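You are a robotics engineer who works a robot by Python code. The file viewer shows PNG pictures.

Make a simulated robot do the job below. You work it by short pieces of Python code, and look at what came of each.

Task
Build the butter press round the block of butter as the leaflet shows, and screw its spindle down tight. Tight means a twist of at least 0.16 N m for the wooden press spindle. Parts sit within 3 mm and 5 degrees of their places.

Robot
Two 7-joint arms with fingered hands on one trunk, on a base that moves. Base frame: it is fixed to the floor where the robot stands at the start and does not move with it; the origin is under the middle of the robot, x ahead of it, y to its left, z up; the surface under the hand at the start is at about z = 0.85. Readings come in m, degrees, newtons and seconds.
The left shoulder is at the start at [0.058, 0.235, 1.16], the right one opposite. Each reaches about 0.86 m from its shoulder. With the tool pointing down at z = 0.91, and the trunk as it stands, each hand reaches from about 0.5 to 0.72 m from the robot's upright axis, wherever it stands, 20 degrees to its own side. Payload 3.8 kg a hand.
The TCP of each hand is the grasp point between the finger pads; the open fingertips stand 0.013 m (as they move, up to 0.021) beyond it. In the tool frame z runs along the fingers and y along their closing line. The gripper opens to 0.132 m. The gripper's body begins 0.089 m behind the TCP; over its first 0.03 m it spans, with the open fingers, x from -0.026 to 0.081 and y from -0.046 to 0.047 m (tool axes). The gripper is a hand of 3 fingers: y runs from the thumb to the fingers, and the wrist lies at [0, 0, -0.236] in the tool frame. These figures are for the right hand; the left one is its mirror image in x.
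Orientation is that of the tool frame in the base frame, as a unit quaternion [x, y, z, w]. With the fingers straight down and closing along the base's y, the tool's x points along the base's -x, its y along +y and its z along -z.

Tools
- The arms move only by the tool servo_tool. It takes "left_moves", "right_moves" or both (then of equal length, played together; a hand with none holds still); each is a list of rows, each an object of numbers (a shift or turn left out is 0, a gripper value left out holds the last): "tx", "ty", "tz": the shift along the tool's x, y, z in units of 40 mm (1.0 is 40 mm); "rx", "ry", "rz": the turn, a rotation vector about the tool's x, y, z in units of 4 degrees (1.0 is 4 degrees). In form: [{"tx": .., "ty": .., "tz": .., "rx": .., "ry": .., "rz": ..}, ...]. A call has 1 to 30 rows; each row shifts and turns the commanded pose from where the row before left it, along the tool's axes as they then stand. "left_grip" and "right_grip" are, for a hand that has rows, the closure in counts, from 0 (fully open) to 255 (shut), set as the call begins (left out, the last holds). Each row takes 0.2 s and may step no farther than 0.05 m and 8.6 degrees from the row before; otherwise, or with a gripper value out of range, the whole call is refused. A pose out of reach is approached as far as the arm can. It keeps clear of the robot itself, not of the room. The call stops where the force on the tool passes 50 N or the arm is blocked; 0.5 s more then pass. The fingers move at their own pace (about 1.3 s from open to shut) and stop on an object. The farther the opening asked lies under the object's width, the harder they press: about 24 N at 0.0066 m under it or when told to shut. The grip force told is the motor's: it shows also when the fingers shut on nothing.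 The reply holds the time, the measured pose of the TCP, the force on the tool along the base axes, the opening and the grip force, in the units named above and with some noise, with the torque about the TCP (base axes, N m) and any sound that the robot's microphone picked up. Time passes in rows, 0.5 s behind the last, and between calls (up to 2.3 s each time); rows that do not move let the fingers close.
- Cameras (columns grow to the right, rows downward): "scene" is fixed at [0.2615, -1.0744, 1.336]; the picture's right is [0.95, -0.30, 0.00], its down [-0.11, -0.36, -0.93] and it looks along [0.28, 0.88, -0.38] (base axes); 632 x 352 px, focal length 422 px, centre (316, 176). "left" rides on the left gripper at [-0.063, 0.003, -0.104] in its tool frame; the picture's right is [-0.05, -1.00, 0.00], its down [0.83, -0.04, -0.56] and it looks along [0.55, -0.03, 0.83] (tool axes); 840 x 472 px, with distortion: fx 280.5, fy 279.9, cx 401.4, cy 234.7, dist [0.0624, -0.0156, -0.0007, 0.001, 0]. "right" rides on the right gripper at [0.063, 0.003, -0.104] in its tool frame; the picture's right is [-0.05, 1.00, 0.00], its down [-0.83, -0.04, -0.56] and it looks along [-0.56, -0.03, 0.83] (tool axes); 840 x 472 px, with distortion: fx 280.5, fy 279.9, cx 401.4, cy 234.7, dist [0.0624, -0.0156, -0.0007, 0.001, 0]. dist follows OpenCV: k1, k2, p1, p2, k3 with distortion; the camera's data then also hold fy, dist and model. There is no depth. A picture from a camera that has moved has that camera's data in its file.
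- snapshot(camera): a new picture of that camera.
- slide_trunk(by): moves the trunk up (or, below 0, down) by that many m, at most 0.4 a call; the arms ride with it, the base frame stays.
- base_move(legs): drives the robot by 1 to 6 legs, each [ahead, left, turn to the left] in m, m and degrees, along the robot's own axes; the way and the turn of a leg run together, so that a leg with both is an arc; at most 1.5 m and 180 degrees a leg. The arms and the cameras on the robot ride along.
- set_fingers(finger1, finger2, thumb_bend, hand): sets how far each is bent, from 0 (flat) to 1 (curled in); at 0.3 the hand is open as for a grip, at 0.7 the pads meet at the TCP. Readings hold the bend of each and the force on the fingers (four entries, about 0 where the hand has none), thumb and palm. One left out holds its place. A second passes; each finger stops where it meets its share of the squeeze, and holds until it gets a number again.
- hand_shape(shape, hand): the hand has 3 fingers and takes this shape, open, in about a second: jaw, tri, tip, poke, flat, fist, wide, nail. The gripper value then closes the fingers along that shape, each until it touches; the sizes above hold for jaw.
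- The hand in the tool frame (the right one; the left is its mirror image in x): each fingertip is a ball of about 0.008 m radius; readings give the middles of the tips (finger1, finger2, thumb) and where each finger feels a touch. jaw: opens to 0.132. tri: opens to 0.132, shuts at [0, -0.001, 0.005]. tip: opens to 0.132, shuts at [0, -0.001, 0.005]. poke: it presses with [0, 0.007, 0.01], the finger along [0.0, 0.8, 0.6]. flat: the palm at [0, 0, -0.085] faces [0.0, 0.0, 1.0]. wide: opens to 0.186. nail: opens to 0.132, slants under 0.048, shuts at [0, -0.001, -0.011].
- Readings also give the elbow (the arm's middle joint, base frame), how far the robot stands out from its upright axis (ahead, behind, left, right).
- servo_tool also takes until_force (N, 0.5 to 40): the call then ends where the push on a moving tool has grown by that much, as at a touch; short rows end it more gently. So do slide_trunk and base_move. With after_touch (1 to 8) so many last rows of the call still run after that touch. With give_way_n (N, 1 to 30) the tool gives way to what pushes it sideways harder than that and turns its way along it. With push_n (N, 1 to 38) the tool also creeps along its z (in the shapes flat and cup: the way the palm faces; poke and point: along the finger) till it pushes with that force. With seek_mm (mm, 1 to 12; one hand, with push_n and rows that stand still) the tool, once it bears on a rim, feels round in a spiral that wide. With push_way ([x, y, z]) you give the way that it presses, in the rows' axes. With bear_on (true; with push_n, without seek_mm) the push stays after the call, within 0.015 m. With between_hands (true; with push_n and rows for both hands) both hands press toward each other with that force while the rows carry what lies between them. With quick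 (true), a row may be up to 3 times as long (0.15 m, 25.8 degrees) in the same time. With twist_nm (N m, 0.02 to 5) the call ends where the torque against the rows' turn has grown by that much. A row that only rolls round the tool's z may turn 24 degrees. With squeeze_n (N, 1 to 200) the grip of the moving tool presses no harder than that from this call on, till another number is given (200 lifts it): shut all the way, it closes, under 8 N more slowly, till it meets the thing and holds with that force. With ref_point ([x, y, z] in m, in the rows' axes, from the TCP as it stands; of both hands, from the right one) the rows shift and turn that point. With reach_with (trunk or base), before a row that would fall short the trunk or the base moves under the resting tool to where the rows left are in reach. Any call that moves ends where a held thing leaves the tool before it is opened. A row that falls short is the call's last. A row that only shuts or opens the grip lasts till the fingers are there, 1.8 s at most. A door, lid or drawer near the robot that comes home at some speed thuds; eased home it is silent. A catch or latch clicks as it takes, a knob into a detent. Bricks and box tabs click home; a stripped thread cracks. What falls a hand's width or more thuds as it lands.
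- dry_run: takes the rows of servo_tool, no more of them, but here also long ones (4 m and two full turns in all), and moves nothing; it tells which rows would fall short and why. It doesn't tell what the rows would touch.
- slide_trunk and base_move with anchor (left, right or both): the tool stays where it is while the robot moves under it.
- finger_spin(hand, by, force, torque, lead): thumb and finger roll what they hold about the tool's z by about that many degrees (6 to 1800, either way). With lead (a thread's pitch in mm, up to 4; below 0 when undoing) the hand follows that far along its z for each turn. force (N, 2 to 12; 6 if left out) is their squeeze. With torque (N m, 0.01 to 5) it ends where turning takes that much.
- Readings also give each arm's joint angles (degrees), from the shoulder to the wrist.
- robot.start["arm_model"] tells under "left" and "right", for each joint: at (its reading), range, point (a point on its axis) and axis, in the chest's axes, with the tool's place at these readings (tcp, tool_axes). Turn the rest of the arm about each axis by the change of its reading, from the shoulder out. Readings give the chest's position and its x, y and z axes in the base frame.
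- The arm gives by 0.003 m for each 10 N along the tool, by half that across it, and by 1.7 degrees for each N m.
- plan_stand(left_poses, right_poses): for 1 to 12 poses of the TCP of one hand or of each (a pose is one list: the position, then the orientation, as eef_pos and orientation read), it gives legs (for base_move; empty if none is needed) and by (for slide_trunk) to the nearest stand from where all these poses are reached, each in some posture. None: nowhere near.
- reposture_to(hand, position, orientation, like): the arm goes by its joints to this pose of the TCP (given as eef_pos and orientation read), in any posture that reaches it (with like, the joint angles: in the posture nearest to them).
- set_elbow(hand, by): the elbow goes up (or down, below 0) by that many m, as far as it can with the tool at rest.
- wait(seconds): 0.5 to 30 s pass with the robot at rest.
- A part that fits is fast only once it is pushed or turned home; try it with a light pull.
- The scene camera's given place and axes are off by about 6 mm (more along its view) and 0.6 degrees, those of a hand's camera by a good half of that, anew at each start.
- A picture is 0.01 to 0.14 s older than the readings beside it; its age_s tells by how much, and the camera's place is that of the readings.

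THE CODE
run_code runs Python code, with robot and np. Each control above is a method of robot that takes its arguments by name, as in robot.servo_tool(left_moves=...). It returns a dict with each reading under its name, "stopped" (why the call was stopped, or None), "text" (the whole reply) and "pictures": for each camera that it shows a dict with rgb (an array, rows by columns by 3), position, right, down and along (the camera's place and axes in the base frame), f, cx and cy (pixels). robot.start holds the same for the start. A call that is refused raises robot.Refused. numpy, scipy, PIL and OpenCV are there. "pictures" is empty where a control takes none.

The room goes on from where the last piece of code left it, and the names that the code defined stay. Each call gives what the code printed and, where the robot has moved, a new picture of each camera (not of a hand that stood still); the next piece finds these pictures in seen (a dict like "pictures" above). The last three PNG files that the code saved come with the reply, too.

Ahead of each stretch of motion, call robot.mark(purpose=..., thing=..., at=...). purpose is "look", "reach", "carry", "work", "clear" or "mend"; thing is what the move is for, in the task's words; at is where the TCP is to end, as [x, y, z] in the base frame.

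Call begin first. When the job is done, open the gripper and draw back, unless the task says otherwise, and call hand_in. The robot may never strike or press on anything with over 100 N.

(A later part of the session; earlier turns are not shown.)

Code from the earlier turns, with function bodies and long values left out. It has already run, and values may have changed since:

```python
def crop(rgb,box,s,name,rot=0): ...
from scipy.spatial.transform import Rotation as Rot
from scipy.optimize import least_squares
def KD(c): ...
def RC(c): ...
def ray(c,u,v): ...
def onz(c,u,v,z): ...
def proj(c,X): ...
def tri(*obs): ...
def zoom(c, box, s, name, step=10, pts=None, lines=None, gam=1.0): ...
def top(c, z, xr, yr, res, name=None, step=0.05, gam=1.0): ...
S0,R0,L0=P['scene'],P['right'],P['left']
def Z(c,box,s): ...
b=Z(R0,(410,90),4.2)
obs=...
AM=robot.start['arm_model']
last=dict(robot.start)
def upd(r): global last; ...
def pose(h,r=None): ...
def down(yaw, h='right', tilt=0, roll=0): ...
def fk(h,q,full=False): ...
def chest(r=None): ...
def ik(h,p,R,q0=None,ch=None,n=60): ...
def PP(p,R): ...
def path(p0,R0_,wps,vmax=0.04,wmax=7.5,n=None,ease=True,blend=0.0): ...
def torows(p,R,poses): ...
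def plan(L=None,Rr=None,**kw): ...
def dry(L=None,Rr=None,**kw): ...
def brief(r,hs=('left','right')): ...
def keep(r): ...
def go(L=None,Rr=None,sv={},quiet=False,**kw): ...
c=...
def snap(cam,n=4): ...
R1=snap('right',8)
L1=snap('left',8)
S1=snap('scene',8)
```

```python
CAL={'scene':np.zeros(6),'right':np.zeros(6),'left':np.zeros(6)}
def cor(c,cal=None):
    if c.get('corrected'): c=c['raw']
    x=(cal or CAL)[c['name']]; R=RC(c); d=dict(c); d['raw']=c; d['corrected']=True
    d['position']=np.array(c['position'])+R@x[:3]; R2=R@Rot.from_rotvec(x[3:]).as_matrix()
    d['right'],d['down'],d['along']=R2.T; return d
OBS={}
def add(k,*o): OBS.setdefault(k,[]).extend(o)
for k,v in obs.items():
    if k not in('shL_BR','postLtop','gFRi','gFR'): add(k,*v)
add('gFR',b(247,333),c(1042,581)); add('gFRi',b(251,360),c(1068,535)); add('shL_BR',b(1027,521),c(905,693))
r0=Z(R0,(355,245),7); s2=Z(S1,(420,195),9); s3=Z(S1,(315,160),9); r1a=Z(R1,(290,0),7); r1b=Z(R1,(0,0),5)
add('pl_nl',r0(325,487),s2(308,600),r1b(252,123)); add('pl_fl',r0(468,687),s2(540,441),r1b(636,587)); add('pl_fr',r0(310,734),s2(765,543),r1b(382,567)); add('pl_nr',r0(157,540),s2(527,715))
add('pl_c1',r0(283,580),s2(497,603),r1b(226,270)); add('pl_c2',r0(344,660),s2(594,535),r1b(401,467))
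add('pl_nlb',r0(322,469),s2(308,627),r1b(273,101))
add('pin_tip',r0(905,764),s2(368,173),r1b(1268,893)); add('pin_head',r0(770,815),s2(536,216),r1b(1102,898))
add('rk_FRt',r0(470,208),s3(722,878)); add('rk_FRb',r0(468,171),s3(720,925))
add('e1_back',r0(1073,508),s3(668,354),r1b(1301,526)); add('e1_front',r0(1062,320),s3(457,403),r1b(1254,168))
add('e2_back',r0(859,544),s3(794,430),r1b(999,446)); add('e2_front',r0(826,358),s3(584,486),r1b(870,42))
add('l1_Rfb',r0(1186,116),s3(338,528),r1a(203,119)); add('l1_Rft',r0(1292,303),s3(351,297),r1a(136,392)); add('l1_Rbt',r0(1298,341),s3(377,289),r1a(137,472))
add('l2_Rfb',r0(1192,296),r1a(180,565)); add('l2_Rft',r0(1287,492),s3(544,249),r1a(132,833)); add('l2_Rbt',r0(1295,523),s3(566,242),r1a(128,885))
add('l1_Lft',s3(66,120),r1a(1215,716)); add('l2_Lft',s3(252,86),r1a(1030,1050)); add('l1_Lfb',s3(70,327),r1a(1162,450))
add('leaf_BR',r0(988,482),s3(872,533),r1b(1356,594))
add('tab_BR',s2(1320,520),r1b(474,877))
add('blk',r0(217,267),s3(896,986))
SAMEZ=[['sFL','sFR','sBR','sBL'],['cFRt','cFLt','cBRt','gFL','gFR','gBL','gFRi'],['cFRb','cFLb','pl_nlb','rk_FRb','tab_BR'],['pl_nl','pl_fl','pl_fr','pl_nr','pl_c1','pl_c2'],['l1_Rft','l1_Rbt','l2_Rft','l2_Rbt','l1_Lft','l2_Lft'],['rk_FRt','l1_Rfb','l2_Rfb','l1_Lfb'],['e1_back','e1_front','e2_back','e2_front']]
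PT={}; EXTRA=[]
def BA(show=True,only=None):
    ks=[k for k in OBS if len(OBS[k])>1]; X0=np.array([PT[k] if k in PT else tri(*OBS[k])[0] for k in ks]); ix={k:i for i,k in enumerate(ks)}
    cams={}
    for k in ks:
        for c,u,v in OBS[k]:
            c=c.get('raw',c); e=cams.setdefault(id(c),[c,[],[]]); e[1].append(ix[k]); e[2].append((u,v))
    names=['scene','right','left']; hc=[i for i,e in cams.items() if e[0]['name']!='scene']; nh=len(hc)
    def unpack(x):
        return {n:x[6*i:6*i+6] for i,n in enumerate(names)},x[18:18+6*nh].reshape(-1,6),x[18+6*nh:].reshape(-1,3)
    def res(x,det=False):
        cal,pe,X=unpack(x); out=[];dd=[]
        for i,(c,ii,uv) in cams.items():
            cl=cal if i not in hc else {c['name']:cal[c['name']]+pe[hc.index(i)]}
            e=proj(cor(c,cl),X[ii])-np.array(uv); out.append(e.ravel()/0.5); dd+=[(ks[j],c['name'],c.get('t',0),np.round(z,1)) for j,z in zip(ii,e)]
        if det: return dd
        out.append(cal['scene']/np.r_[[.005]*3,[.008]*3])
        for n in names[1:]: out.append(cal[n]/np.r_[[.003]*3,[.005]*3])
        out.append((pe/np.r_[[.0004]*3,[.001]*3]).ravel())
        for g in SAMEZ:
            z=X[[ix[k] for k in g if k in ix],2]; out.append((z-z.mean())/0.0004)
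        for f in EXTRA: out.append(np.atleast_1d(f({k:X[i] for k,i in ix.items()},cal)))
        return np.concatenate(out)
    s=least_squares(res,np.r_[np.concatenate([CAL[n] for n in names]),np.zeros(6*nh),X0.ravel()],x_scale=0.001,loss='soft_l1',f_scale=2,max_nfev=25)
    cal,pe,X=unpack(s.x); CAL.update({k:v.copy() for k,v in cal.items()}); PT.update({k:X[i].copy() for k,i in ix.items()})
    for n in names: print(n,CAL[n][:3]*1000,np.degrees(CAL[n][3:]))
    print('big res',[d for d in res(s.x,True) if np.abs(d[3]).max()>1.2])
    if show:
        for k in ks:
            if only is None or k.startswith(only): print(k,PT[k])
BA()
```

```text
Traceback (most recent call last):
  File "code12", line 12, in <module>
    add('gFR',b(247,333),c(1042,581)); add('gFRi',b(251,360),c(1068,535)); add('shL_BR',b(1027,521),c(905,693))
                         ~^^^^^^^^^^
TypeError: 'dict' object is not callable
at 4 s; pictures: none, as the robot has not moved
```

```python
OBS={}
for k,v in obs.items():
    if k not in('shL_BR','postLtop','gFRi','gFR'): add(k,*v)
for k in('shL_BR','gFRi','gFR'): add(k,*obs[k][1:])
r0=Z(R0,(355,245),7); s2=Z(S1,(420,195),9); s3=Z(S1,(315,160),9); r1a=Z(R1,(290,0),7); r1b=Z(R1,(0,0),5)
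add('pl_nl',r0(325,487),s2(308,600),r1b(252,123)); add('pl_fl',r0(468,687),s2(540,441),r1b(636,587)); add('pl_fr',r0(310,734),s2(765,543),r1b(382,567)); add('pl_nr',r0(157,540),s2(527,715))
add('pl_c1',r0(283,580),s2(497,603),r1b(226,270)); add('pl_c2',r0(344,660),s2(594,535),r1b(401,467))
add('pl_nlb',r0(322,469),s2(308,627),r1b(273,101))
add('pin_tip',r0(905,764),s2(368,173),r1b(1268,893)); add('pin_head',r0(770,815),s2(536,216),r1b(1102,898))
add('rk_FRt',r0(470,208),s3(722,878)); add('rk_FRb',r0(468,171),s3(720,925))
add('e1_back',r0(1073,508),s3(668,354),r1b(1301,526)); add('e1_front',r0(1062,320),s3(457,403),r1b(1254,168))
add('e2_back',r0(859,544),s3(794,430),r1b(999,446)); add('e2_front',r0(826,358),s3(584,486),r1b(870,42))
add('l1_Rfb',r0(1186,116),s3(338,528),r1a(203,119)); add('l1_Rft',r0(1292,303),s3(351,297),r1a(136,392)); add('l1_Rbt',r0(1298,341),s3(377,289),r1a(137,472))
add('l2_Rfb',r0(1192,296),r1a(180,565)); add('l2_Rft',r0(1287,492),s3(544,249),r1a(132,833)); add('l2_Rbt',r0(1295,523),s3(566,242),r1a(128,885))
add('l1_Lft',s3(66,120),r1a(1215,716)); add('l2_Lft',s3(252,86),r1a(1030,1050)); add('l1_Lfb',s3(70,327),r1a(1162,450))
add('leaf_BR',r0(988,482),s3(872,533),r1b(1356,594))
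add('tab_BR',s2(1320,520),r1b(474,877))
add('blk',r0(217,267),s3(896,986))
SAMEZ=[['sFL','sFR','sBR','sBL'],['cFRt','cFLt','cBRt','gFL','gFR','gBL','gFRi'],['cFRb','cFLb','pl_nlb','rk_FRb','tab_BR'],['pl_nl','pl_fl','pl_fr','pl_nr','pl_c1','pl_c2'],['l1_Rft','l1_Rbt','l2_Rft','l2_Rbt','l1_Lft','l2_Lft'],['rk_FRt','l1_Rfb','l2_Rfb','l1_Lfb'],['e1_back','e1_front','e2_back','e2_front']]
PT={}; EXTRA=[]
def BA(show=True,only=None):
    ks=[k for k in OBS if len(OBS[k])>1]; X0=np.array([PT[k] if k in PT else tri(*OBS[k])[0] for k in ks]); ix={k:i for i,k in enumerate(ks)}
    cams={}
    for k in ks:
        for c,u,v in OBS[k]:
            c=c.get('raw',c); e=cams.setdefault(id(c),[c,[],[]]); e[1].append(ix[k]); e[2].append((u,v))
    names=['scene','right','left']; hc=[i for i,e in cams.items() if e[0]['name']!='scene']; nh=len(hc)
    def unpack(x):
        return {n:x[6*i:6*i+6] for i,n in enumerate(names)},x[18:18+6*nh].reshape(-1,6),x[18+6*nh:].reshape(-1,3)
    def res(x,det=False):
        cal,pe,X=unpack(x); out=[];dd=[]
        for i,(c,ii,uv) in cams.items():
            cl=cal if i not in hc else {c['name']:cal[c['name']]+pe[hc.index(i)]}
            e=proj(cor(c,cl),X[ii])-np.array(uv); out.append(e.ravel()/0.5)
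            if det: dd+=[(ks[j],c['name'],c.get('t',0),np.round(z,1)) for j,z in zip(ii,e)]
        if det: return dd
        out.append(cal['scene']/np.r_[[.005]*3,[.008]*3])
        for n in names[1:]: out.append(cal[n]/np.r_[[.003]*3,[.005]*3])
        out.append((pe/np.r_[[.0004]*3,[.001]*3]).ravel())
        for g in SAMEZ:
            z=X[[ix[k] for k in g if k in ix],2]; out.append((z-z.mean())/0.0004)
        for f in EXTRA: out.append(np.atleast_1d(f({k:X[i] for k,i in ix.items()},cal)))
        return np.concatenate(out)
    s=least_squares(res,np.r_[np.concatenate([CAL[n] for n in names]),np.zeros(6*nh),X0.ravel()],x_scale=0.001,loss='soft_l1',f_scale=2,max_nfev=25)
    cal,pe,X=unpack(s.x); CAL.update({k:v.copy() for k,v in cal.items()}); PT.update({k:X[i].copy() for k,i in ix.items()})
    for n in names: print(n,CAL[n][:3]*1000,np.degrees(CAL[n][3:]))
    print('pose err mm',np.round(pe[:,:3]*1000,1).tolist())
    print('big res',[d for d in res(s.x,True) if np.abs(d[3]).max()>1.2])
    if show:
        for k in ks:
            if only is None or k.startswith(only): print(k,PT[k])
BA()
```

```text
scene [-0.8264 -0.0959  0.1525] [-0.556   0.3893 -0.2019]
right [0.0511 1.5805 0.2933] [ 0.0869 -0.029  -0.1255]
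left [ 0.4223 -0.8775  0.8273] [ 0.0455 -0.0002 -0.1367]
pose err mm [[-0.0, -0.0, 0.0], [0.0, -0.0, 0.0], [0.0, 0.1, -0.0]]
big res []
sFL [ 0.3874 -0.2074  0.8753]
sFR [ 0.4302 -0.4186  0.8752]
sBR [ 0.5285 -0.4001  0.8753]
sBL [ 0.4847 -0.1848  0.8752]
cFRt [ 0.4208 -0.435   0.8738]
cFRb [ 0.4232 -0.4328  0.8527]
cFLt [ 0.3738 -0.1965  0.8739]
cFLb [ 0.3745 -0.1957  0.8528]
cBRt [ 0.5419 -0.4107  0.874 ]
gFL [ 0.407  -0.2414  0.874 ]
gBL [ 0.4809 -0.2244  0.8738]
postRtop [ 0.478  -0.3977  1.0276]
holeR [ 0.4703 -0.3991  1.0071]
shL_FR [ 0.4262 -0.2262  0.9878]
shL_BR [ 0.4531 -0.2141  0.9817]
gFRi [ 0.4447 -0.3769  0.8738]
gFR [ 0.435  -0.3793  0.8741]
pl_nl [ 0.7362 -0.486   0.8616]
pl_fl [ 0.8264 -0.4473  0.8618]
pl_fr [ 0.8483 -0.497   0.8616]
pl_nr [ 0.7551 -0.5362  0.8616]
pl_c1 [ 0.774  -0.5006  0.8617]
pl_c2 [ 0.8123 -0.4845  0.8618]
pl_nlb [ 0.737 -0.487  0.853]
pin_tip [ 0.8791 -0.3076  0.8559]
pin_head [ 0.8985 -0.3509  0.8613]
rk_FRt [ 0.6277 -0.4442  0.8667]
rk_FRb [ 0.6283 -0.4437  0.8527]
e1_back [ 0.6807 -0.304   0.9214]
e1_front [ 0.6182 -0.3161  0.9215]
e2_back [ 0.6903 -0.3528  0.9215]
e2_front [ 0.6283 -0.3655  0.9214]
l1_Rfb [ 0.606  -0.2728  0.867 ]
l1_Rft [ 0.6065 -0.2728  0.9315]
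l1_Rbt [ 0.6153 -0.2705  0.9317]
l2_Rfb [ 0.6655 -0.261   0.867 ]
l2_Rft [ 0.6654 -0.2604  0.9314]
l2_Rbt [ 0.6739 -0.2586  0.9317]
l1_Lft [ 0.5781 -0.1359  0.9316]
l2_Lft [ 0.6371 -0.1248  0.9315]
l1_Lfb [ 0.5783 -0.1357  0.8669]
leaf_BR [ 0.7485 -0.2979  0.8562]
tab_BR [ 0.9894 -0.5164  0.8526]
blk [ 0.6339 -0.5075  0.8779]
at 4 s; pictures: none, as the robot has not moved
```

```python
def drive(x,y,hd,**kw):
    x0,y0,h0=last['robot x, y, heading']; th=np.radians(hd-h0)
    d=Rot.from_euler('z',-np.radians(h0)-th/2).apply([x-x0,y-y0,0])/(np.sinc(th/2/np.pi))
    r=upd(robot.base_move(legs=[[float(d[0]),float(d[1]),float(hd-h0)]],**kw)); brief(r); print(r['stands out'],r['chest position']); return r
robot.mark(purpose='reach',thing='print plate',at=[0.81,-0.484,0.875])
r=drive(0.095,-0.324,11.3)
```

```text
t 7.4 stopped: None | base [0.0918, -0.3325, 11.7] trunk [-0.443, 0.039]
  left [0.3721, 0.0606, 1.1483] yaw/tilt/roll [86.8  7.9 -0.2] F [-0.2, 0.3, -0.5] M [0.02, -0.01, 0.01] open 0.1319 grip 0.0 q [119.3, 96.5, -66.1, 119.4, -63.3, 111.7, -141.1]
  right [0.6778, -0.4384, 1.1108] yaw/tilt/roll [43.3 25.   0.1] F [-0.1, 0.5, -0.2] M [-0.03, 0.0, 0.02] open 0.1321 grip 0.0 q [-28.1, 144.6, 52.5, 90.7, -51.1, 57.2, 92.2]
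[0.607, 0.28, 0.588, 0.499] [0.1067, -0.3283, 1.1462]
at 7 s; pictures: scene, right, left
```

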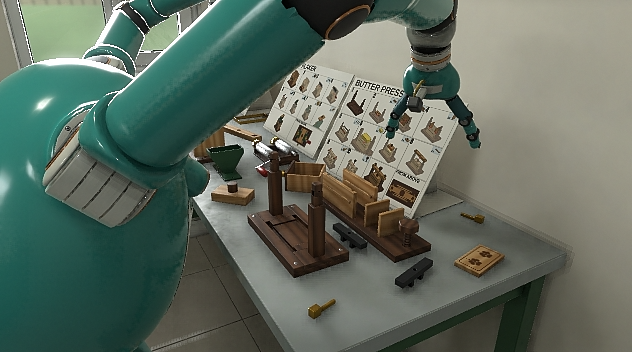

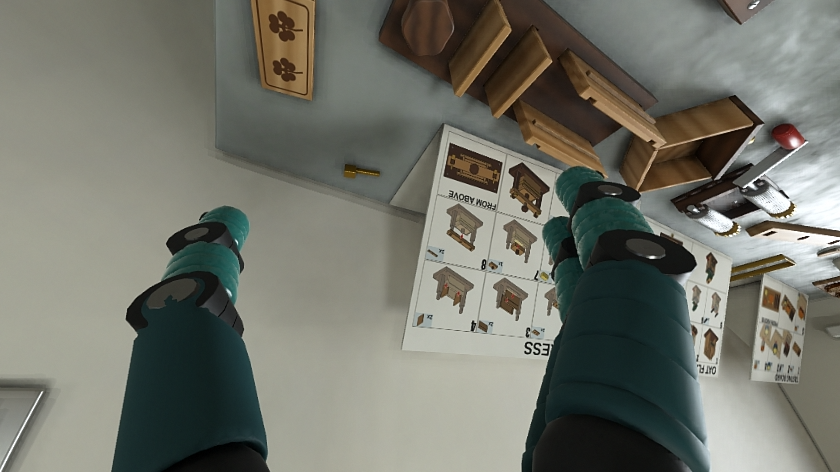

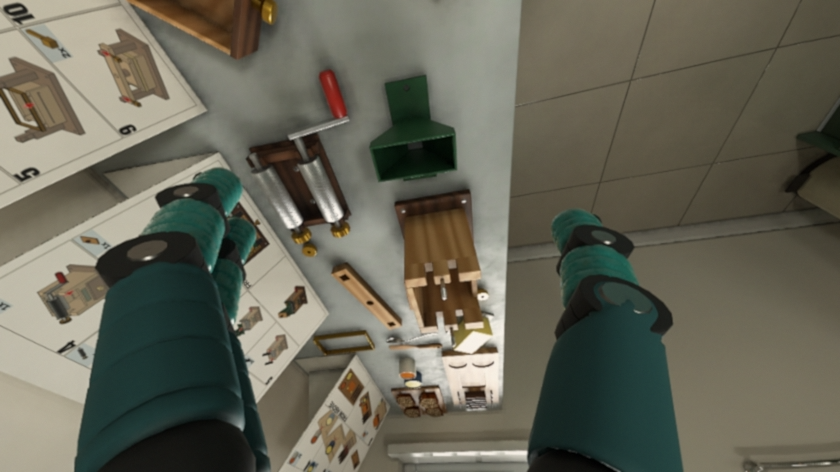

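```python
R2=snap('right');L2=snap('left');S2=snap('scene')
zoom(cor(R2),(240,0,680,200),3.4,'a.png',step=20,pts=list(PT.values()),gam=0.8)
zoom(S2,(370,30,510,160),7,'b.png',gam=0.8)
TH=11.3; O=np.array([0.4577,-0.3027,0.874])
def W(u,v,z): 
    t=np.radians(TH); return np.array([O[0]+u*np.cos(t)-v*np.sin(t),O[1]+u*np.sin(t)+v*np.cos(t),z])
def UV(p):
    t=np.radians(TH); d=np.asarray(p)-O; return np.array([d[0]*np.cos(t)+d[1]*np.sin(t),-d[0]*np.sin(t)+d[1]*np.cos(t),p[2]])
def hd(a): return np.array([np.cos(np.radians(a)),np.sin(np.radians(a)),0])
pc=np.mean([PT[k] for k in('pl_nl','pl_fl','pl_fr','pl_nr')],0); print(pc)
g=pc+0.022*hd(23)
dry(Rr=[([g[0],g[1],0.93],down(23)),([g[0],g[1],0.87],down(23))],blend=1)
dry(Rr=[([g[0],g[1],0.87],down(23)),([0.7,-0.42,1.06],down(50)),(W(0,0.022,1.06),down(101.3)),(W(0,0.022,0.89),down(101.3))],vmax=0.048,wmax=8.4,ease=False)
```

```text
[ 0.7915 -0.4916  0.8617]
rows {'right_moves': 9} right hand would fall short: row 2, 3, 4, 5, 6, 7, 8, 9 (row 2: joint 2 at its end (1 is at the shoulder); short by 0.008 m and 1.0 degrees; another posture of the arm reaches the last pose; with reach_with the robot looks for a place from which the rows are in reach)
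right fingertips at the last pose, as now bent (base frame): [[0.772, -0.42, 0.865], [0.794, -0.411, 0.865], [0.841, -0.553, 0.866]]
right my ik [-66.  147.   63.8  43.2 -52.2  67.7  91.2] 0.2549
rows {'right_moves': 21} right hand would fall short: row 2, 3, 4, 5, 6, 17, 18, 19, 20, 21 (row 2: joint 1, 2 at its end (1 is at the shoulder); short by 0.019 m and 2.0 degrees; another posture of the arm reaches the last pose; with reach_with the robot looks for a place from which the rows are in reach)
right fingertips at the last pose, as now bent (base frame): [[0.384, -0.307, 0.885], [0.379, -0.284, 0.885], [0.527, -0.266, 0.886]]
right my ik [-66.  147.   87.1 117.  -85.1  70.2  93.6] 0.1703
at 7 s; pictures: scene, a.png, b.png
```

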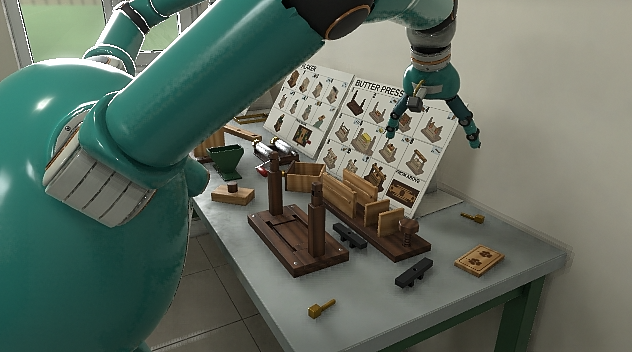

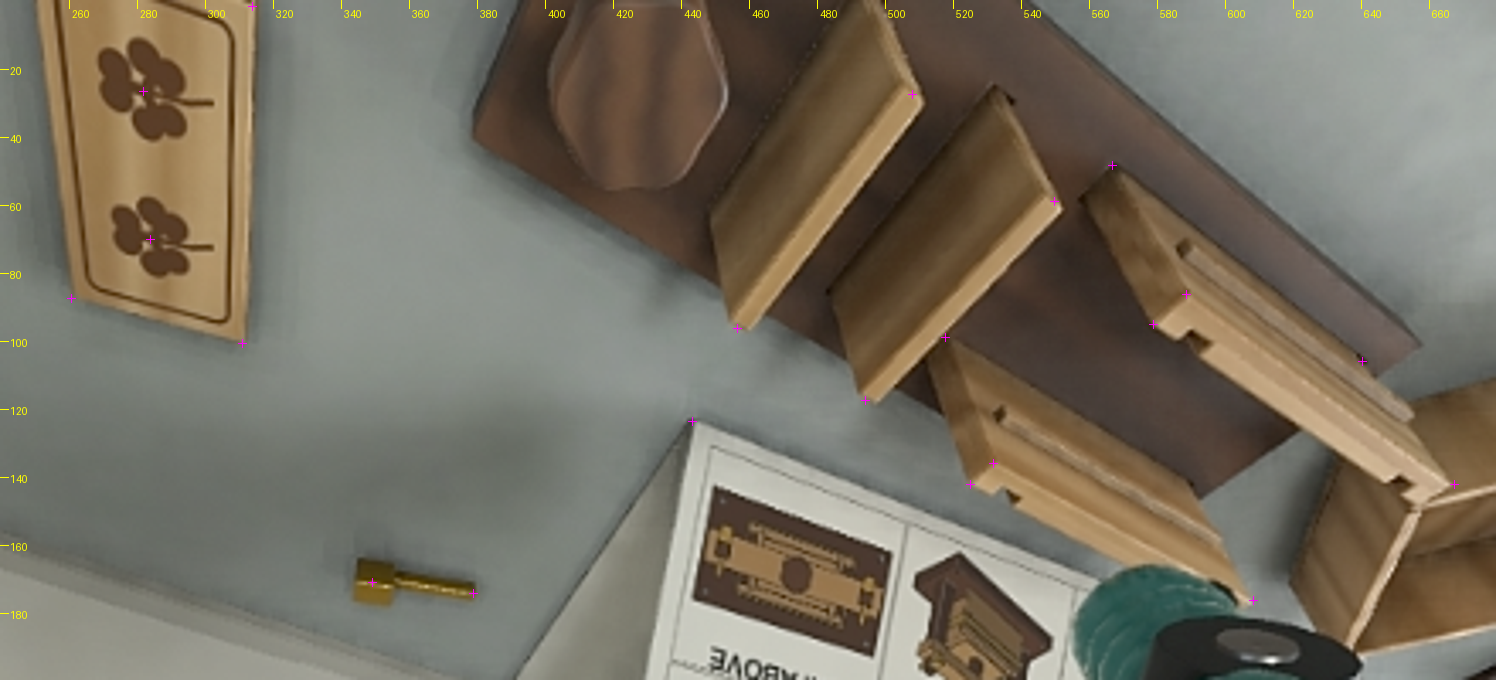

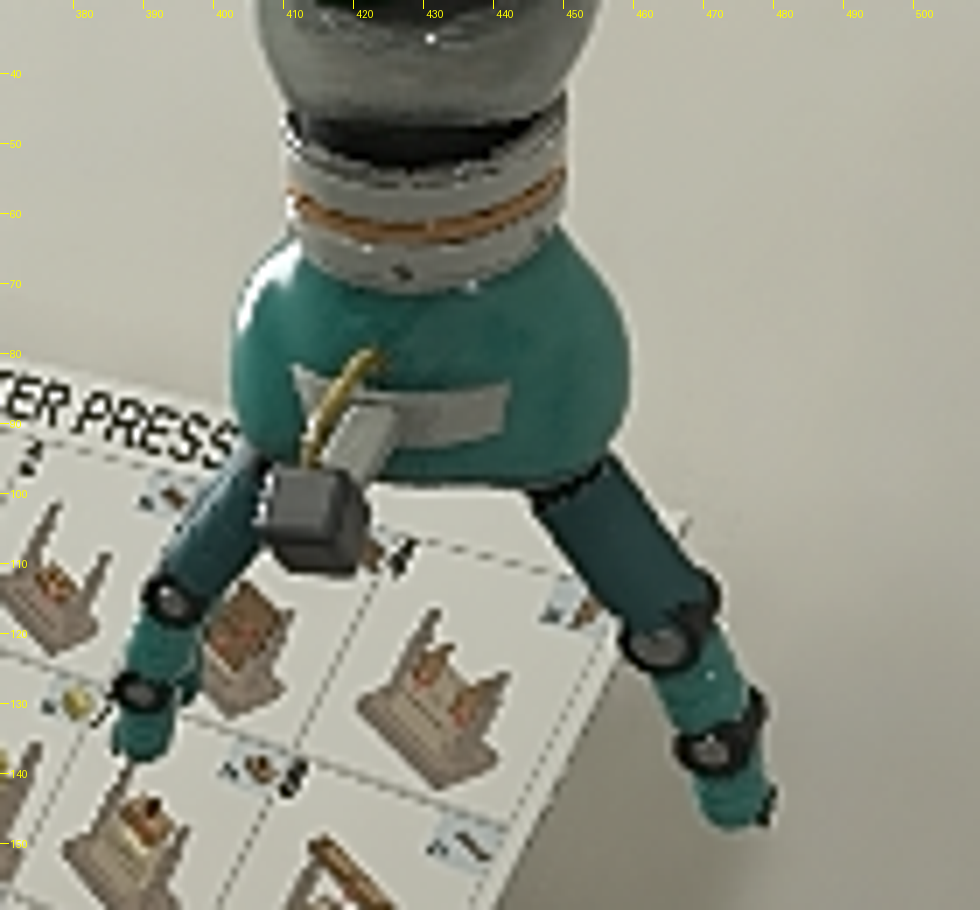

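```python
def sols(h,p,R,n=40,seed=0,ch=None):
    rs=np.random.RandomState(seed); rg=np.array(AM[h]['range']); out=[]
    for i in range(n):
        q,e=ik(h,p,R,rg[:,0]+rs.rand(7)*(rg[:,1]-rg[:,0]),n=80,ch=ch)
        if e<0.001: out.append(q)
    out.sort(key=lambda q:-np.min(np.minimum(q-rg[:,0],rg[:,1]-q)))
    return out
def fkw(h,q):
    p,R_,pts,ax=fk(h,q,True); cp,cR=chest(); return cp+cR@p,cR@R_,pts@cR.T+cp
for nm,p,R in[('pre',[g[0],g[1],0.93],down(23)),('grasp',[g[0],g[1],0.875],down(23)),('abovepress',W(0,0.022,1.06),down(101.3)),('press',W(0,0.022,0.89),down(101.3)),('press281',W(0.03,-0.022,0.94),down(281.3))]:
    print(nm)
    for q in sols('right',p,R)[:6]: print('  ',q,fkw('right',q)[2][3])
```

```text
pre
   [107.1  39.9 -99.4  26.4 115.  -84.7 -94.4] [ 0.521  -0.5527  1.1808]
   [102.8  39.8 -79.4  26.3  96.6 -89.2 -93.2] [ 0.5216 -0.5563  1.1668]
   [ 109.6   15.7  111.6   26.2  -95.3  -89.3 -120.4] [ 0.5127 -0.474   1.167 ]
   [103.   39.8 -80.3  26.2  97.4 -89.  -93.2] [ 0.5216 -0.5561  1.1675]
   [ 110.6   38.7 -116.7   26.1  -48.9   81.5   83.4] [ 0.5202 -0.5456  1.1909]
   [ 99.8  38.8 -64.4  26.2  82.9 -92.6 -93.2] [ 0.5218 -0.5561  1.1563]
grasp
   [ 97.6  37.1 -75.8  24.   92.9 -85.1 -94.2] [ 0.5211 -0.5507  1.1354]
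   [ 103.8   15.   108.1   23.8  -89.9  -85.6 -119.2] [ 0.5133 -0.4803  1.1344]
   [ 104.1   36.7 -109.7   23.8  124.8  -78.4  -96.6] [ 0.5217 -0.543   1.1546]
   [  99.1   14.6   83.5   23.7  -65.7  -90.8 -118. ] [ 0.5127 -0.4841  1.1192]
   [100.8  37.3 -92.7  23.7 108.7 -81.6 -95. ] [ 0.5216 -0.5479  1.1449]
   [ 94.9  35.8 -60.5  23.6  78.6 -88.3 -94.6] [ 0.5203 -0.5491  1.1259]
abovepress
   [119.5  47.5 -70.1 112.7 111.4 -92.8 -86.7] [ 0.5014 -0.5755  1.271 ]
   [107.9  41.7 -55.2 112.3 -75.3 105.4  97.4] [ 0.5176 -0.5601  1.21  ]
   [ 163.9   41.3 -125.6  112.3  -34.4   56.4   64.4] [ 0.3726 -0.53    1.4409]
   [104.2  39.  -50.3 112.2 -77.7 110.1  98.5] [ 0.5205 -0.5519  1.1879]
   [101.   36.1 -45.8 112.  -79.9 114.7  99.5] [ 0.5216 -0.5424  1.1675]
   [ 100.7   35.8  -45.5  112.    99.9 -115.   -80.4] [ 0.5216 -0.5413  1.1654]
press
   [106.8  42.6 -85.5 117.7 -89.1  77.5  97.7] [ 0.5199 -0.5656  1.1901]
   [ 95.6  40.6 -73.  117.5  85.3 -89.3 -82.7] [ 0.5201 -0.5729  1.1323]
   [ 92.4  39.5 -69.3 117.5  83.6 -92.9 -83.1] [ 0.5184 -0.573   1.1148]
   [ 155.1   19.7 -140.7  116.4  -31.1   24.3   61.3] [ 0.3953 -0.4155  1.3868]
   [  76.3   30.   -50.9  116.9 -107.4  112.6   92.6] [ 0.493  -0.5579  1.0203]
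   [  74.5   28.5  -48.9  116.9   70.9 -115.   -88.3] [ 0.488  -0.5544  1.0092]
press281
   [103.8  51.3 -75.3 117.2 -84.8  86.3 -91.5] [ 0.5131 -0.6162  1.1929]
   [ 93.9  47.9 -63.  117.  -89.8  96.5 -91. ] [ 0.5151 -0.6146  1.1426]
   [  88.4   44.9  -56.2  116.8   87.1 -102.8   88.8] [ 0.5133 -0.6097  1.1116]
   [  87.6   44.4  -55.2  116.8   86.6 -103.8   88.8] [ 0.5128 -0.6087  1.1069]
   [ 82.7  40.7 -48.8 116.5 -96.8 110.1 -91.8] [ 0.5084 -0.6001  1.0768]
   [ 82.7  40.7 -48.8 116.5 -96.8 110.2 -91.8] [ 0.5084 -0.6001  1.0768]
at 7 s; pictures: none, as the robot has not moved
```

```python
q0=np.array(last['right_joint angles'])
for z,like in[(0.97,[115,40,-110,30,-55,80,85]),(0.97,[100,40,-70,30,-90,95,90])]:
    pre=np.array([g[0]-0.01,g[1]-0.004,z]); q1,e=ik('right',pre,down(23),like); print(q1,e)
    for s in np.linspace(0,1,11):
        p,Rm,pts=fkw('right',q0+(q1-q0)*s); print('  ',p,Rm[:,2],'elbow',pts[3])
```

```text
[ 114.5   44.6 -111.    35.2  -55.4   83.7   87.9] 0.0001
   [ 0.6776 -0.4376  1.1097] [ 0.3054  0.2908 -0.9067] elbow [ 0.3795 -0.701   1.346 ]
   [ 0.7153 -0.5773  1.1602] [ 0.4497  0.2324 -0.8624] elbow [ 0.3366 -0.7539  1.344 ]
   [ 0.7184 -0.7024  1.1665] [ 0.5132  0.2155 -0.8307] elbow [ 0.3055 -0.8005  1.3164]
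   [ 0.7096 -0.7883  1.124 ] [ 0.5122  0.2537 -0.8205] elbow [ 0.2937 -0.8344  1.2705]
   [ 0.7065 -0.8195  1.0491] [ 0.4575  0.3399 -0.8217] elbow [ 0.3046 -0.8501  1.217 ]
   [ 0.7138 -0.7961  0.9682] [ 0.3532  0.4434 -0.8237] elbow [ 0.3367 -0.8445  1.1679]
   [ 0.7271 -0.7333  0.9039] [ 0.2085  0.5185 -0.8293] elbow [ 0.3832 -0.8172  1.134 ]
   [ 0.7409 -0.6543  0.8685] [ 0.0513  0.5207 -0.8522] elbow [ 0.4344 -0.7707  1.1224]
   [ 0.7553 -0.5809  0.8655] [-0.0693  0.4259 -0.9021] elbow [ 0.4794 -0.7099  1.1355]
   [ 0.7752 -0.5253  0.8974] [-0.0976  0.2404 -0.9657] elbow [ 0.5086 -0.641   1.1708]
   [ 0.8018 -0.4872  0.9701] [ 0.0004 -0.0007 -1.    ] elbow [ 0.515  -0.5704  1.2223]
[102.9  44.7 -69.8  35.3 -90.8  95.1  91.4] 0.0001
   [ 0.6776 -0.4376  1.1097] [ 0.3054  0.2908 -0.9067] elbow [ 0.3795 -0.701   1.346 ]
   [ 0.7175 -0.5694  1.1731] [ 0.4761  0.2177 -0.852 ] elbow [ 0.3383 -0.7526  1.3438]
   [ 0.7234 -0.6944  1.1959] [ 0.5602  0.1663 -0.8115] elbow [ 0.3075 -0.7982  1.318 ]
   [ 0.716  -0.7905  1.1707] [ 0.5742  0.1593 -0.8031] elbow [ 0.2939 -0.8321  1.2746]
   [ 0.7128 -0.8409  1.1084] [ 0.5339  0.2038 -0.8206] elbow [ 0.3011 -0.8499  1.2227]
   [ 0.7215 -0.8395  1.0313] [ 0.4479  0.2836 -0.8479] elbow [ 0.3284 -0.8481  1.1725]
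   [ 0.7395 -0.7929  0.9624] [ 0.3232  0.3621 -0.8743] elbow [ 0.3709 -0.8256  1.1336]
   [ 0.76   -0.7171  0.9174] [ 0.1771  0.3943 -0.9017] elbow [ 0.4207 -0.7836  1.1135]
   [ 0.7774 -0.6318  0.9031] [ 0.0447  0.3458 -0.9372] elbow [ 0.4681 -0.7256  1.1156]
   [ 0.7908 -0.5526  0.9205] [-0.0271  0.2072 -0.9779] elbow [ 0.5035 -0.6566  1.1394]
   [ 0.8016 -0.4871  0.97  ] [-0.0001 -0.0012 -1.    ] elbow [ 0.5194 -0.5824  1.1804]
at 7 s; pictures: none, as the robot has not moved
```

```python
pre=np.array([0.775,-0.498,1.03]); q1,e=ik('right',pre,down(23),[104,45,-70,40,-88,100,91]); print(q1,e)
robot.mark(purpose='reach',thing='print plate',at=[0.81,-0.484,0.875])
try:
    r=upd(robot.reposture_to(hand='right',position=pre.tolist(),orientation=down(23).as_quat().tolist(),like=q1.tolist())); brief(r)
except robot.Refused as ex: print(ex)
```

```text
[106.2  53.3 -69.4  48.8 -87.7 100.5  97.9] 0.0
t 12.6 stopped: None | base [0.0919, -0.3328, 11.7] trunk [-0.443, 0.039]
  left [0.3736, 0.0594, 1.1487] yaw/tilt/roll [86.8  7.9 -0.2] F [0.7, -0.3, 0.3] M [0.01, -0.01, 0.02] open 0.1319 grip 0.0 q [119.3, 96.5, -67.2, 119.5, -63.6, 111.1, -141.3]
  right [0.7749, -0.4988, 1.03] yaw/tilt/roll [22.8  0.1 -0. ] F [0.6, 0.0, 0.0] M [-0.02, -0.03, 0.0] open 0.1321 grip 0.1 q [104.5, 52.5, -66.6, 48.6, -89.9, 101.2, 97.9]
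at 13 s; pictures: scene, right
```

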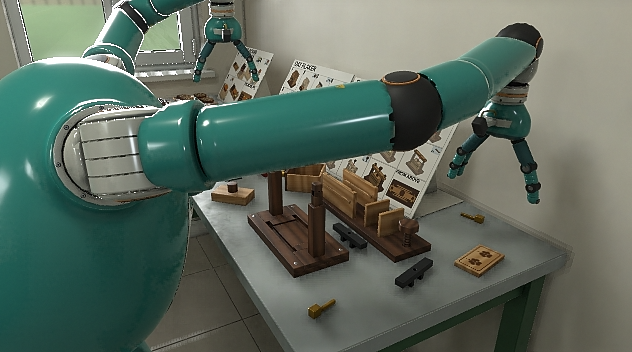

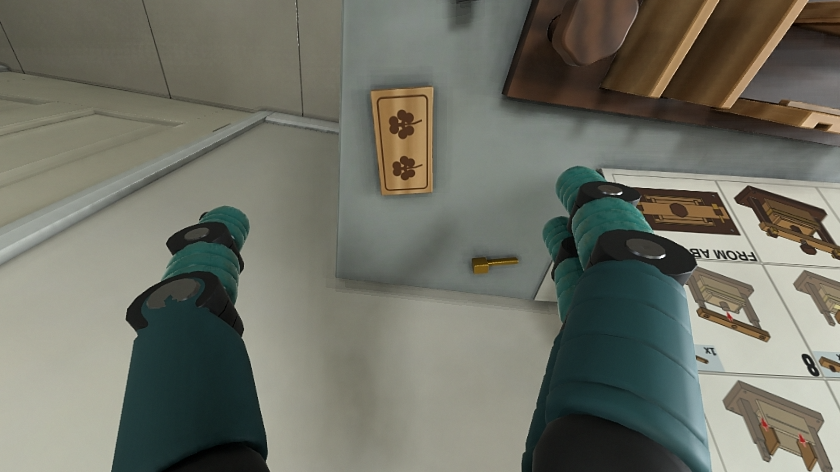

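```python
R3=snap('right')
zoom(cor(R3),(325,70,545,290),6,'a.png',pts=list(PT.values()),gam=0.8)
zoom(cor(R3),(490,0,840,190),4,'b.png',pts=list(PT.values()),gam=0.7,step=20)
zoom(cor(R2),(240,0,680,200),3.4,'c.png',step=20,gam=0.8)
```

```text
at 13 s; pictures: a.png, b.png, c.png
```

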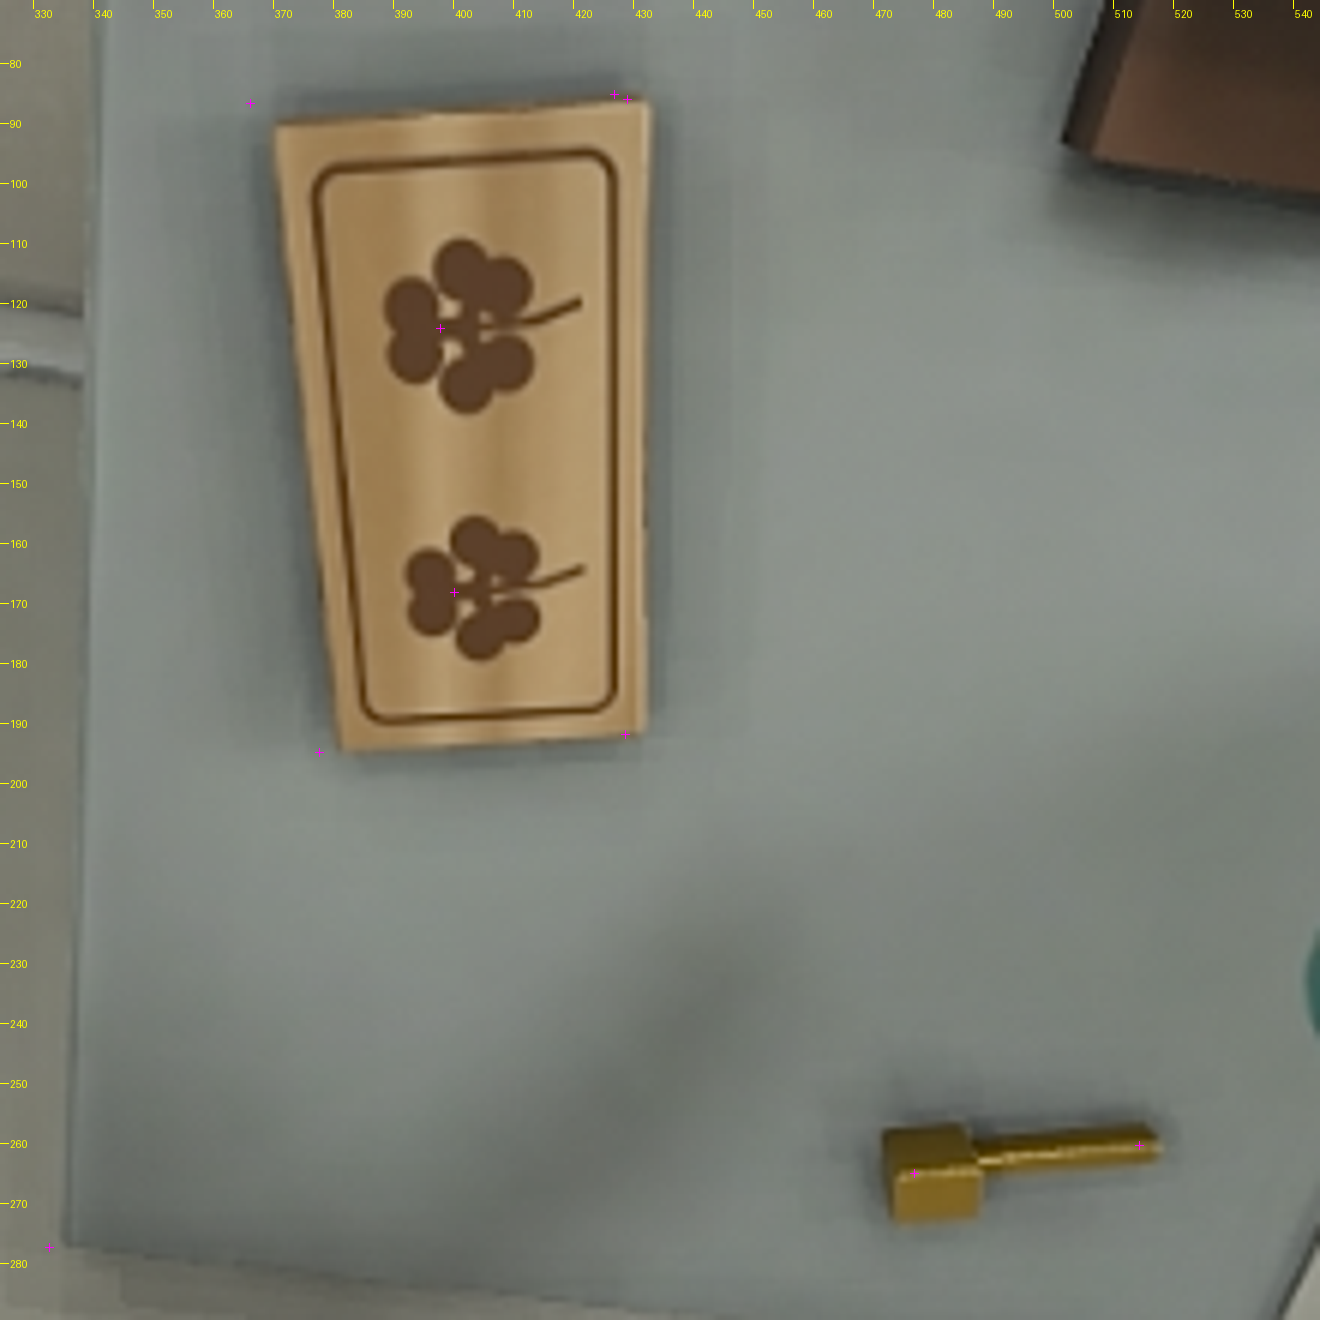

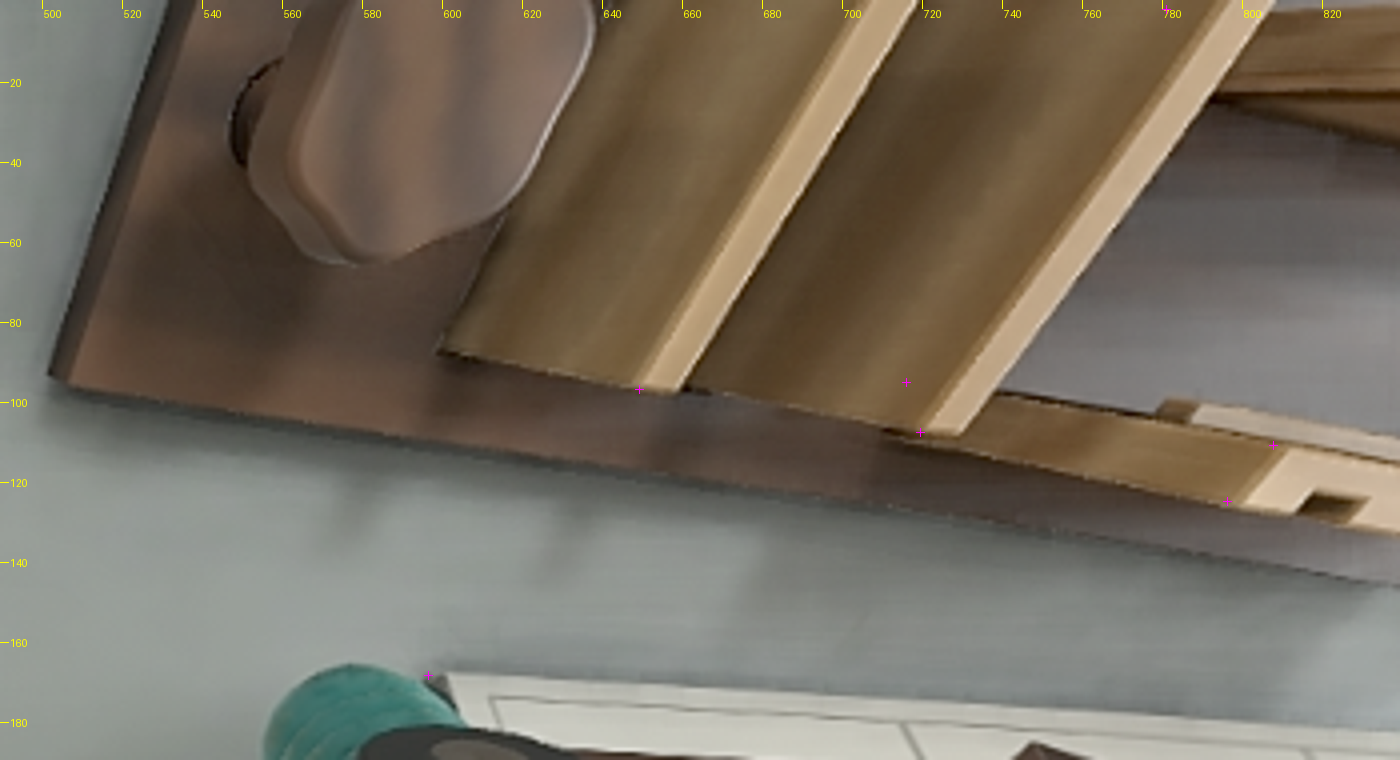

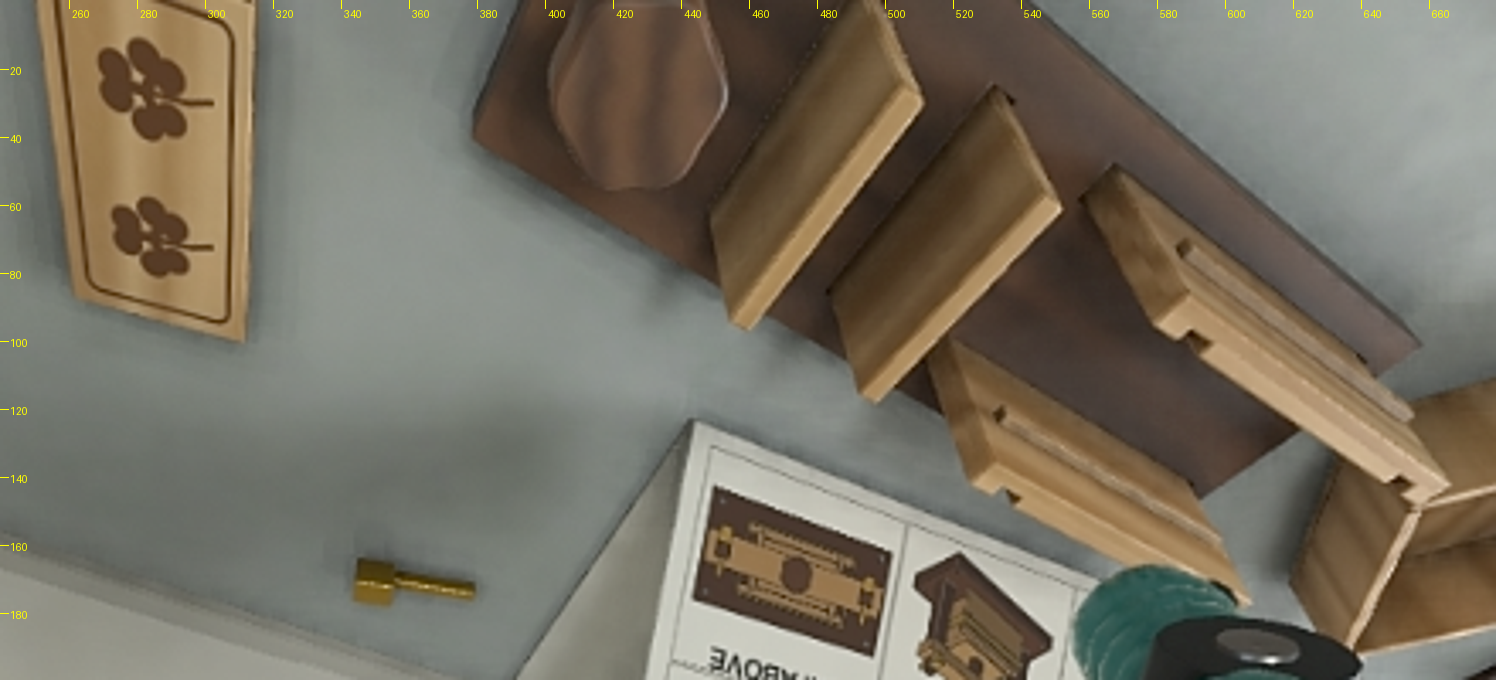

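```python
z3=Z(R3,(325,70),6); z3b=Z(R3,(490,0),4); z2=Z(R2,(240,0),3.4)
add('pl_nl',z3(652,100)); add('pl_nr',z3(273,125)); add('pl_fl',z3(648,734),z2(246,342)); add('pl_fr',z3(340,753),z2(75,297))
add('pl_c1',z3(462,327),z2(147,90)); add('pl_c2',z3(476,591),z2(153,238))
add('tab_BR',z3(64,1245)); add('pin_tip',z3(1162,1146),z2(475,590)); add('pin_head',z3(932,1174),z2(374,582))
add('leaf_BR',z3b(446,673),z2(693,421))
add('e2_back',z3b(657,391),z2(739,327)); add('e1_back',z3b(940,434),z2(869,401)); add('e2_front',z2(915,95)); add('e1_front',z2(1054,204))
add('l2_Rbt',z3b(1228,505),z2(968,483)); add('l2_Rft',z3b(1288,449),z2(992,463)); add('l1_Rft',z2(1188,294)); add('l1_Rbt',z2(1155,324)); add('l1_Rfb',z2(1116,166))
add('l1_Lft',z2(1450,484)); add('l2_Lft',z2(1251,602))
add('rk_BRt',z3b(72,387),z2(476,137)); SAMEZ[5].append('rk_BRt')
BA(only=('pl','pin','tab','s','l1','l2','e'))
for k,(x,y) in dict(nl=(652,100),nr=(273,125),fl=(648,734),fr=(340,753)).items(): print(k,onz(cor(R3),*z3(x,y)[1:],PT['pl_c1'][2]))
```

```text
scene [1.2338 0.4945 5.2623] [-0.4981  0.2305 -0.258 ]
right [0.3921 1.68   1.5983] [ 0.0794  0.1522 -0.1705]
left [-0.1894 -0.7882  1.1769] [ 0.0634  0.0283 -0.1854]
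pose err mm [[0.2, 0.0, 0.2], [-0.0, -0.0, 0.0], [0.3, -0.1, -0.1], [-0.9, -0.1, -0.3], [0.2, 0.2, 0.2]]
big res []
sFL [ 0.3875 -0.2064  0.8756]
sFR [ 0.4308 -0.417   0.8755]
sBR [ 0.5286 -0.3983  0.8756]
sBL [ 0.4846 -0.1838  0.8756]
shL_FR [ 0.4264 -0.225   0.9875]
shL_BR [ 0.4531 -0.2131  0.9818]
pl_nl [ 0.7356 -0.4829  0.8619]
pl_fl [ 0.8251 -0.444   0.8622]
pl_fr [ 0.8472 -0.4935  0.8619]
pl_nr [ 0.7567 -0.5323  0.8617]
pl_c1 [ 0.7732 -0.4975  0.862 ]
pl_c2 [ 0.8113 -0.4812  0.8621]
pl_nlb [ 0.7366 -0.484   0.8532]
pin_tip [ 0.8766 -0.305   0.8571]
pin_head [ 0.8968 -0.3481  0.862 ]
e1_back [ 0.6801 -0.3019  0.9216]
e1_front [ 0.6183 -0.3143  0.9216]
e2_back [ 0.69   -0.3506  0.9215]
e2_front [ 0.6282 -0.3634  0.9215]
l1_Rfb [ 0.6054 -0.2709  0.8677]
l1_Rft [ 0.6062 -0.2711  0.9314]
l1_Rbt [ 0.615  -0.2688  0.9316]
l2_Rfb [ 0.6648 -0.2592  0.8676]
l2_Rft [ 0.6652 -0.2585  0.9313]
l2_Rbt [ 0.6743 -0.257   0.9308]
l1_Lft [ 0.5781 -0.1345  0.9312]
l2_Lft [ 0.6369 -0.123   0.9312]
l1_Lfb [ 0.5777 -0.1346  0.8675]
tab_BR [ 0.9876 -0.5127  0.8528]
nl [ 0.7354 -0.4816  0.862 ]
nr [ 0.7569 -0.5311  0.862 ]
fl [ 0.8248 -0.4425  0.862 ]
fr [ 0.8469 -0.4921  0.862 ]
at 13 s; pictures: none, as the robot has not moved
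```

```python
pc=np.array([0.7910,-0.4868,0.862]); g=pc+0.021*hd(23.5)
r=go(Rr=[([g[0],g[1],0.93],down(23.5)),([g[0],g[1],0.892],down(23.5))],blend=1,sv=dict(right_grip=112),vmax=0.03)
print(r['right_fingertips'],r['right_bend'])
R4=snap('right')
zoom(cor(R4),(260,0,560,260),4.5,'a.png',pts=list(PT.values()),gam=0.8,step=20)
```

```text
t 14.5 stopped: None | base [0.0919, -0.3328, 11.7] trunk [-0.443, 0.039]
  right [0.8097, -0.4791, 0.8906] yaw/tilt/roll [23.7 -0.1  0.2] F [0.2, 0.7, 1.7] M [-0.01, 0.01, 0.01] open 0.0725 grip 0.1 q [97.8, 38.8, -71.9, 28.1, -90.3, 87.5, 87.7]
  > right joints allow a turn about the tool's z of: [80.0, -260.0]
[[0.0124, 0.0437, 0.0055], [-0.0114, 0.0439, 0.0051], [-0.0002, -0.0447, 0.0038]] [0.48, 0.48, 0.48]
at 15 s; pictures: scene, right, a.png
```

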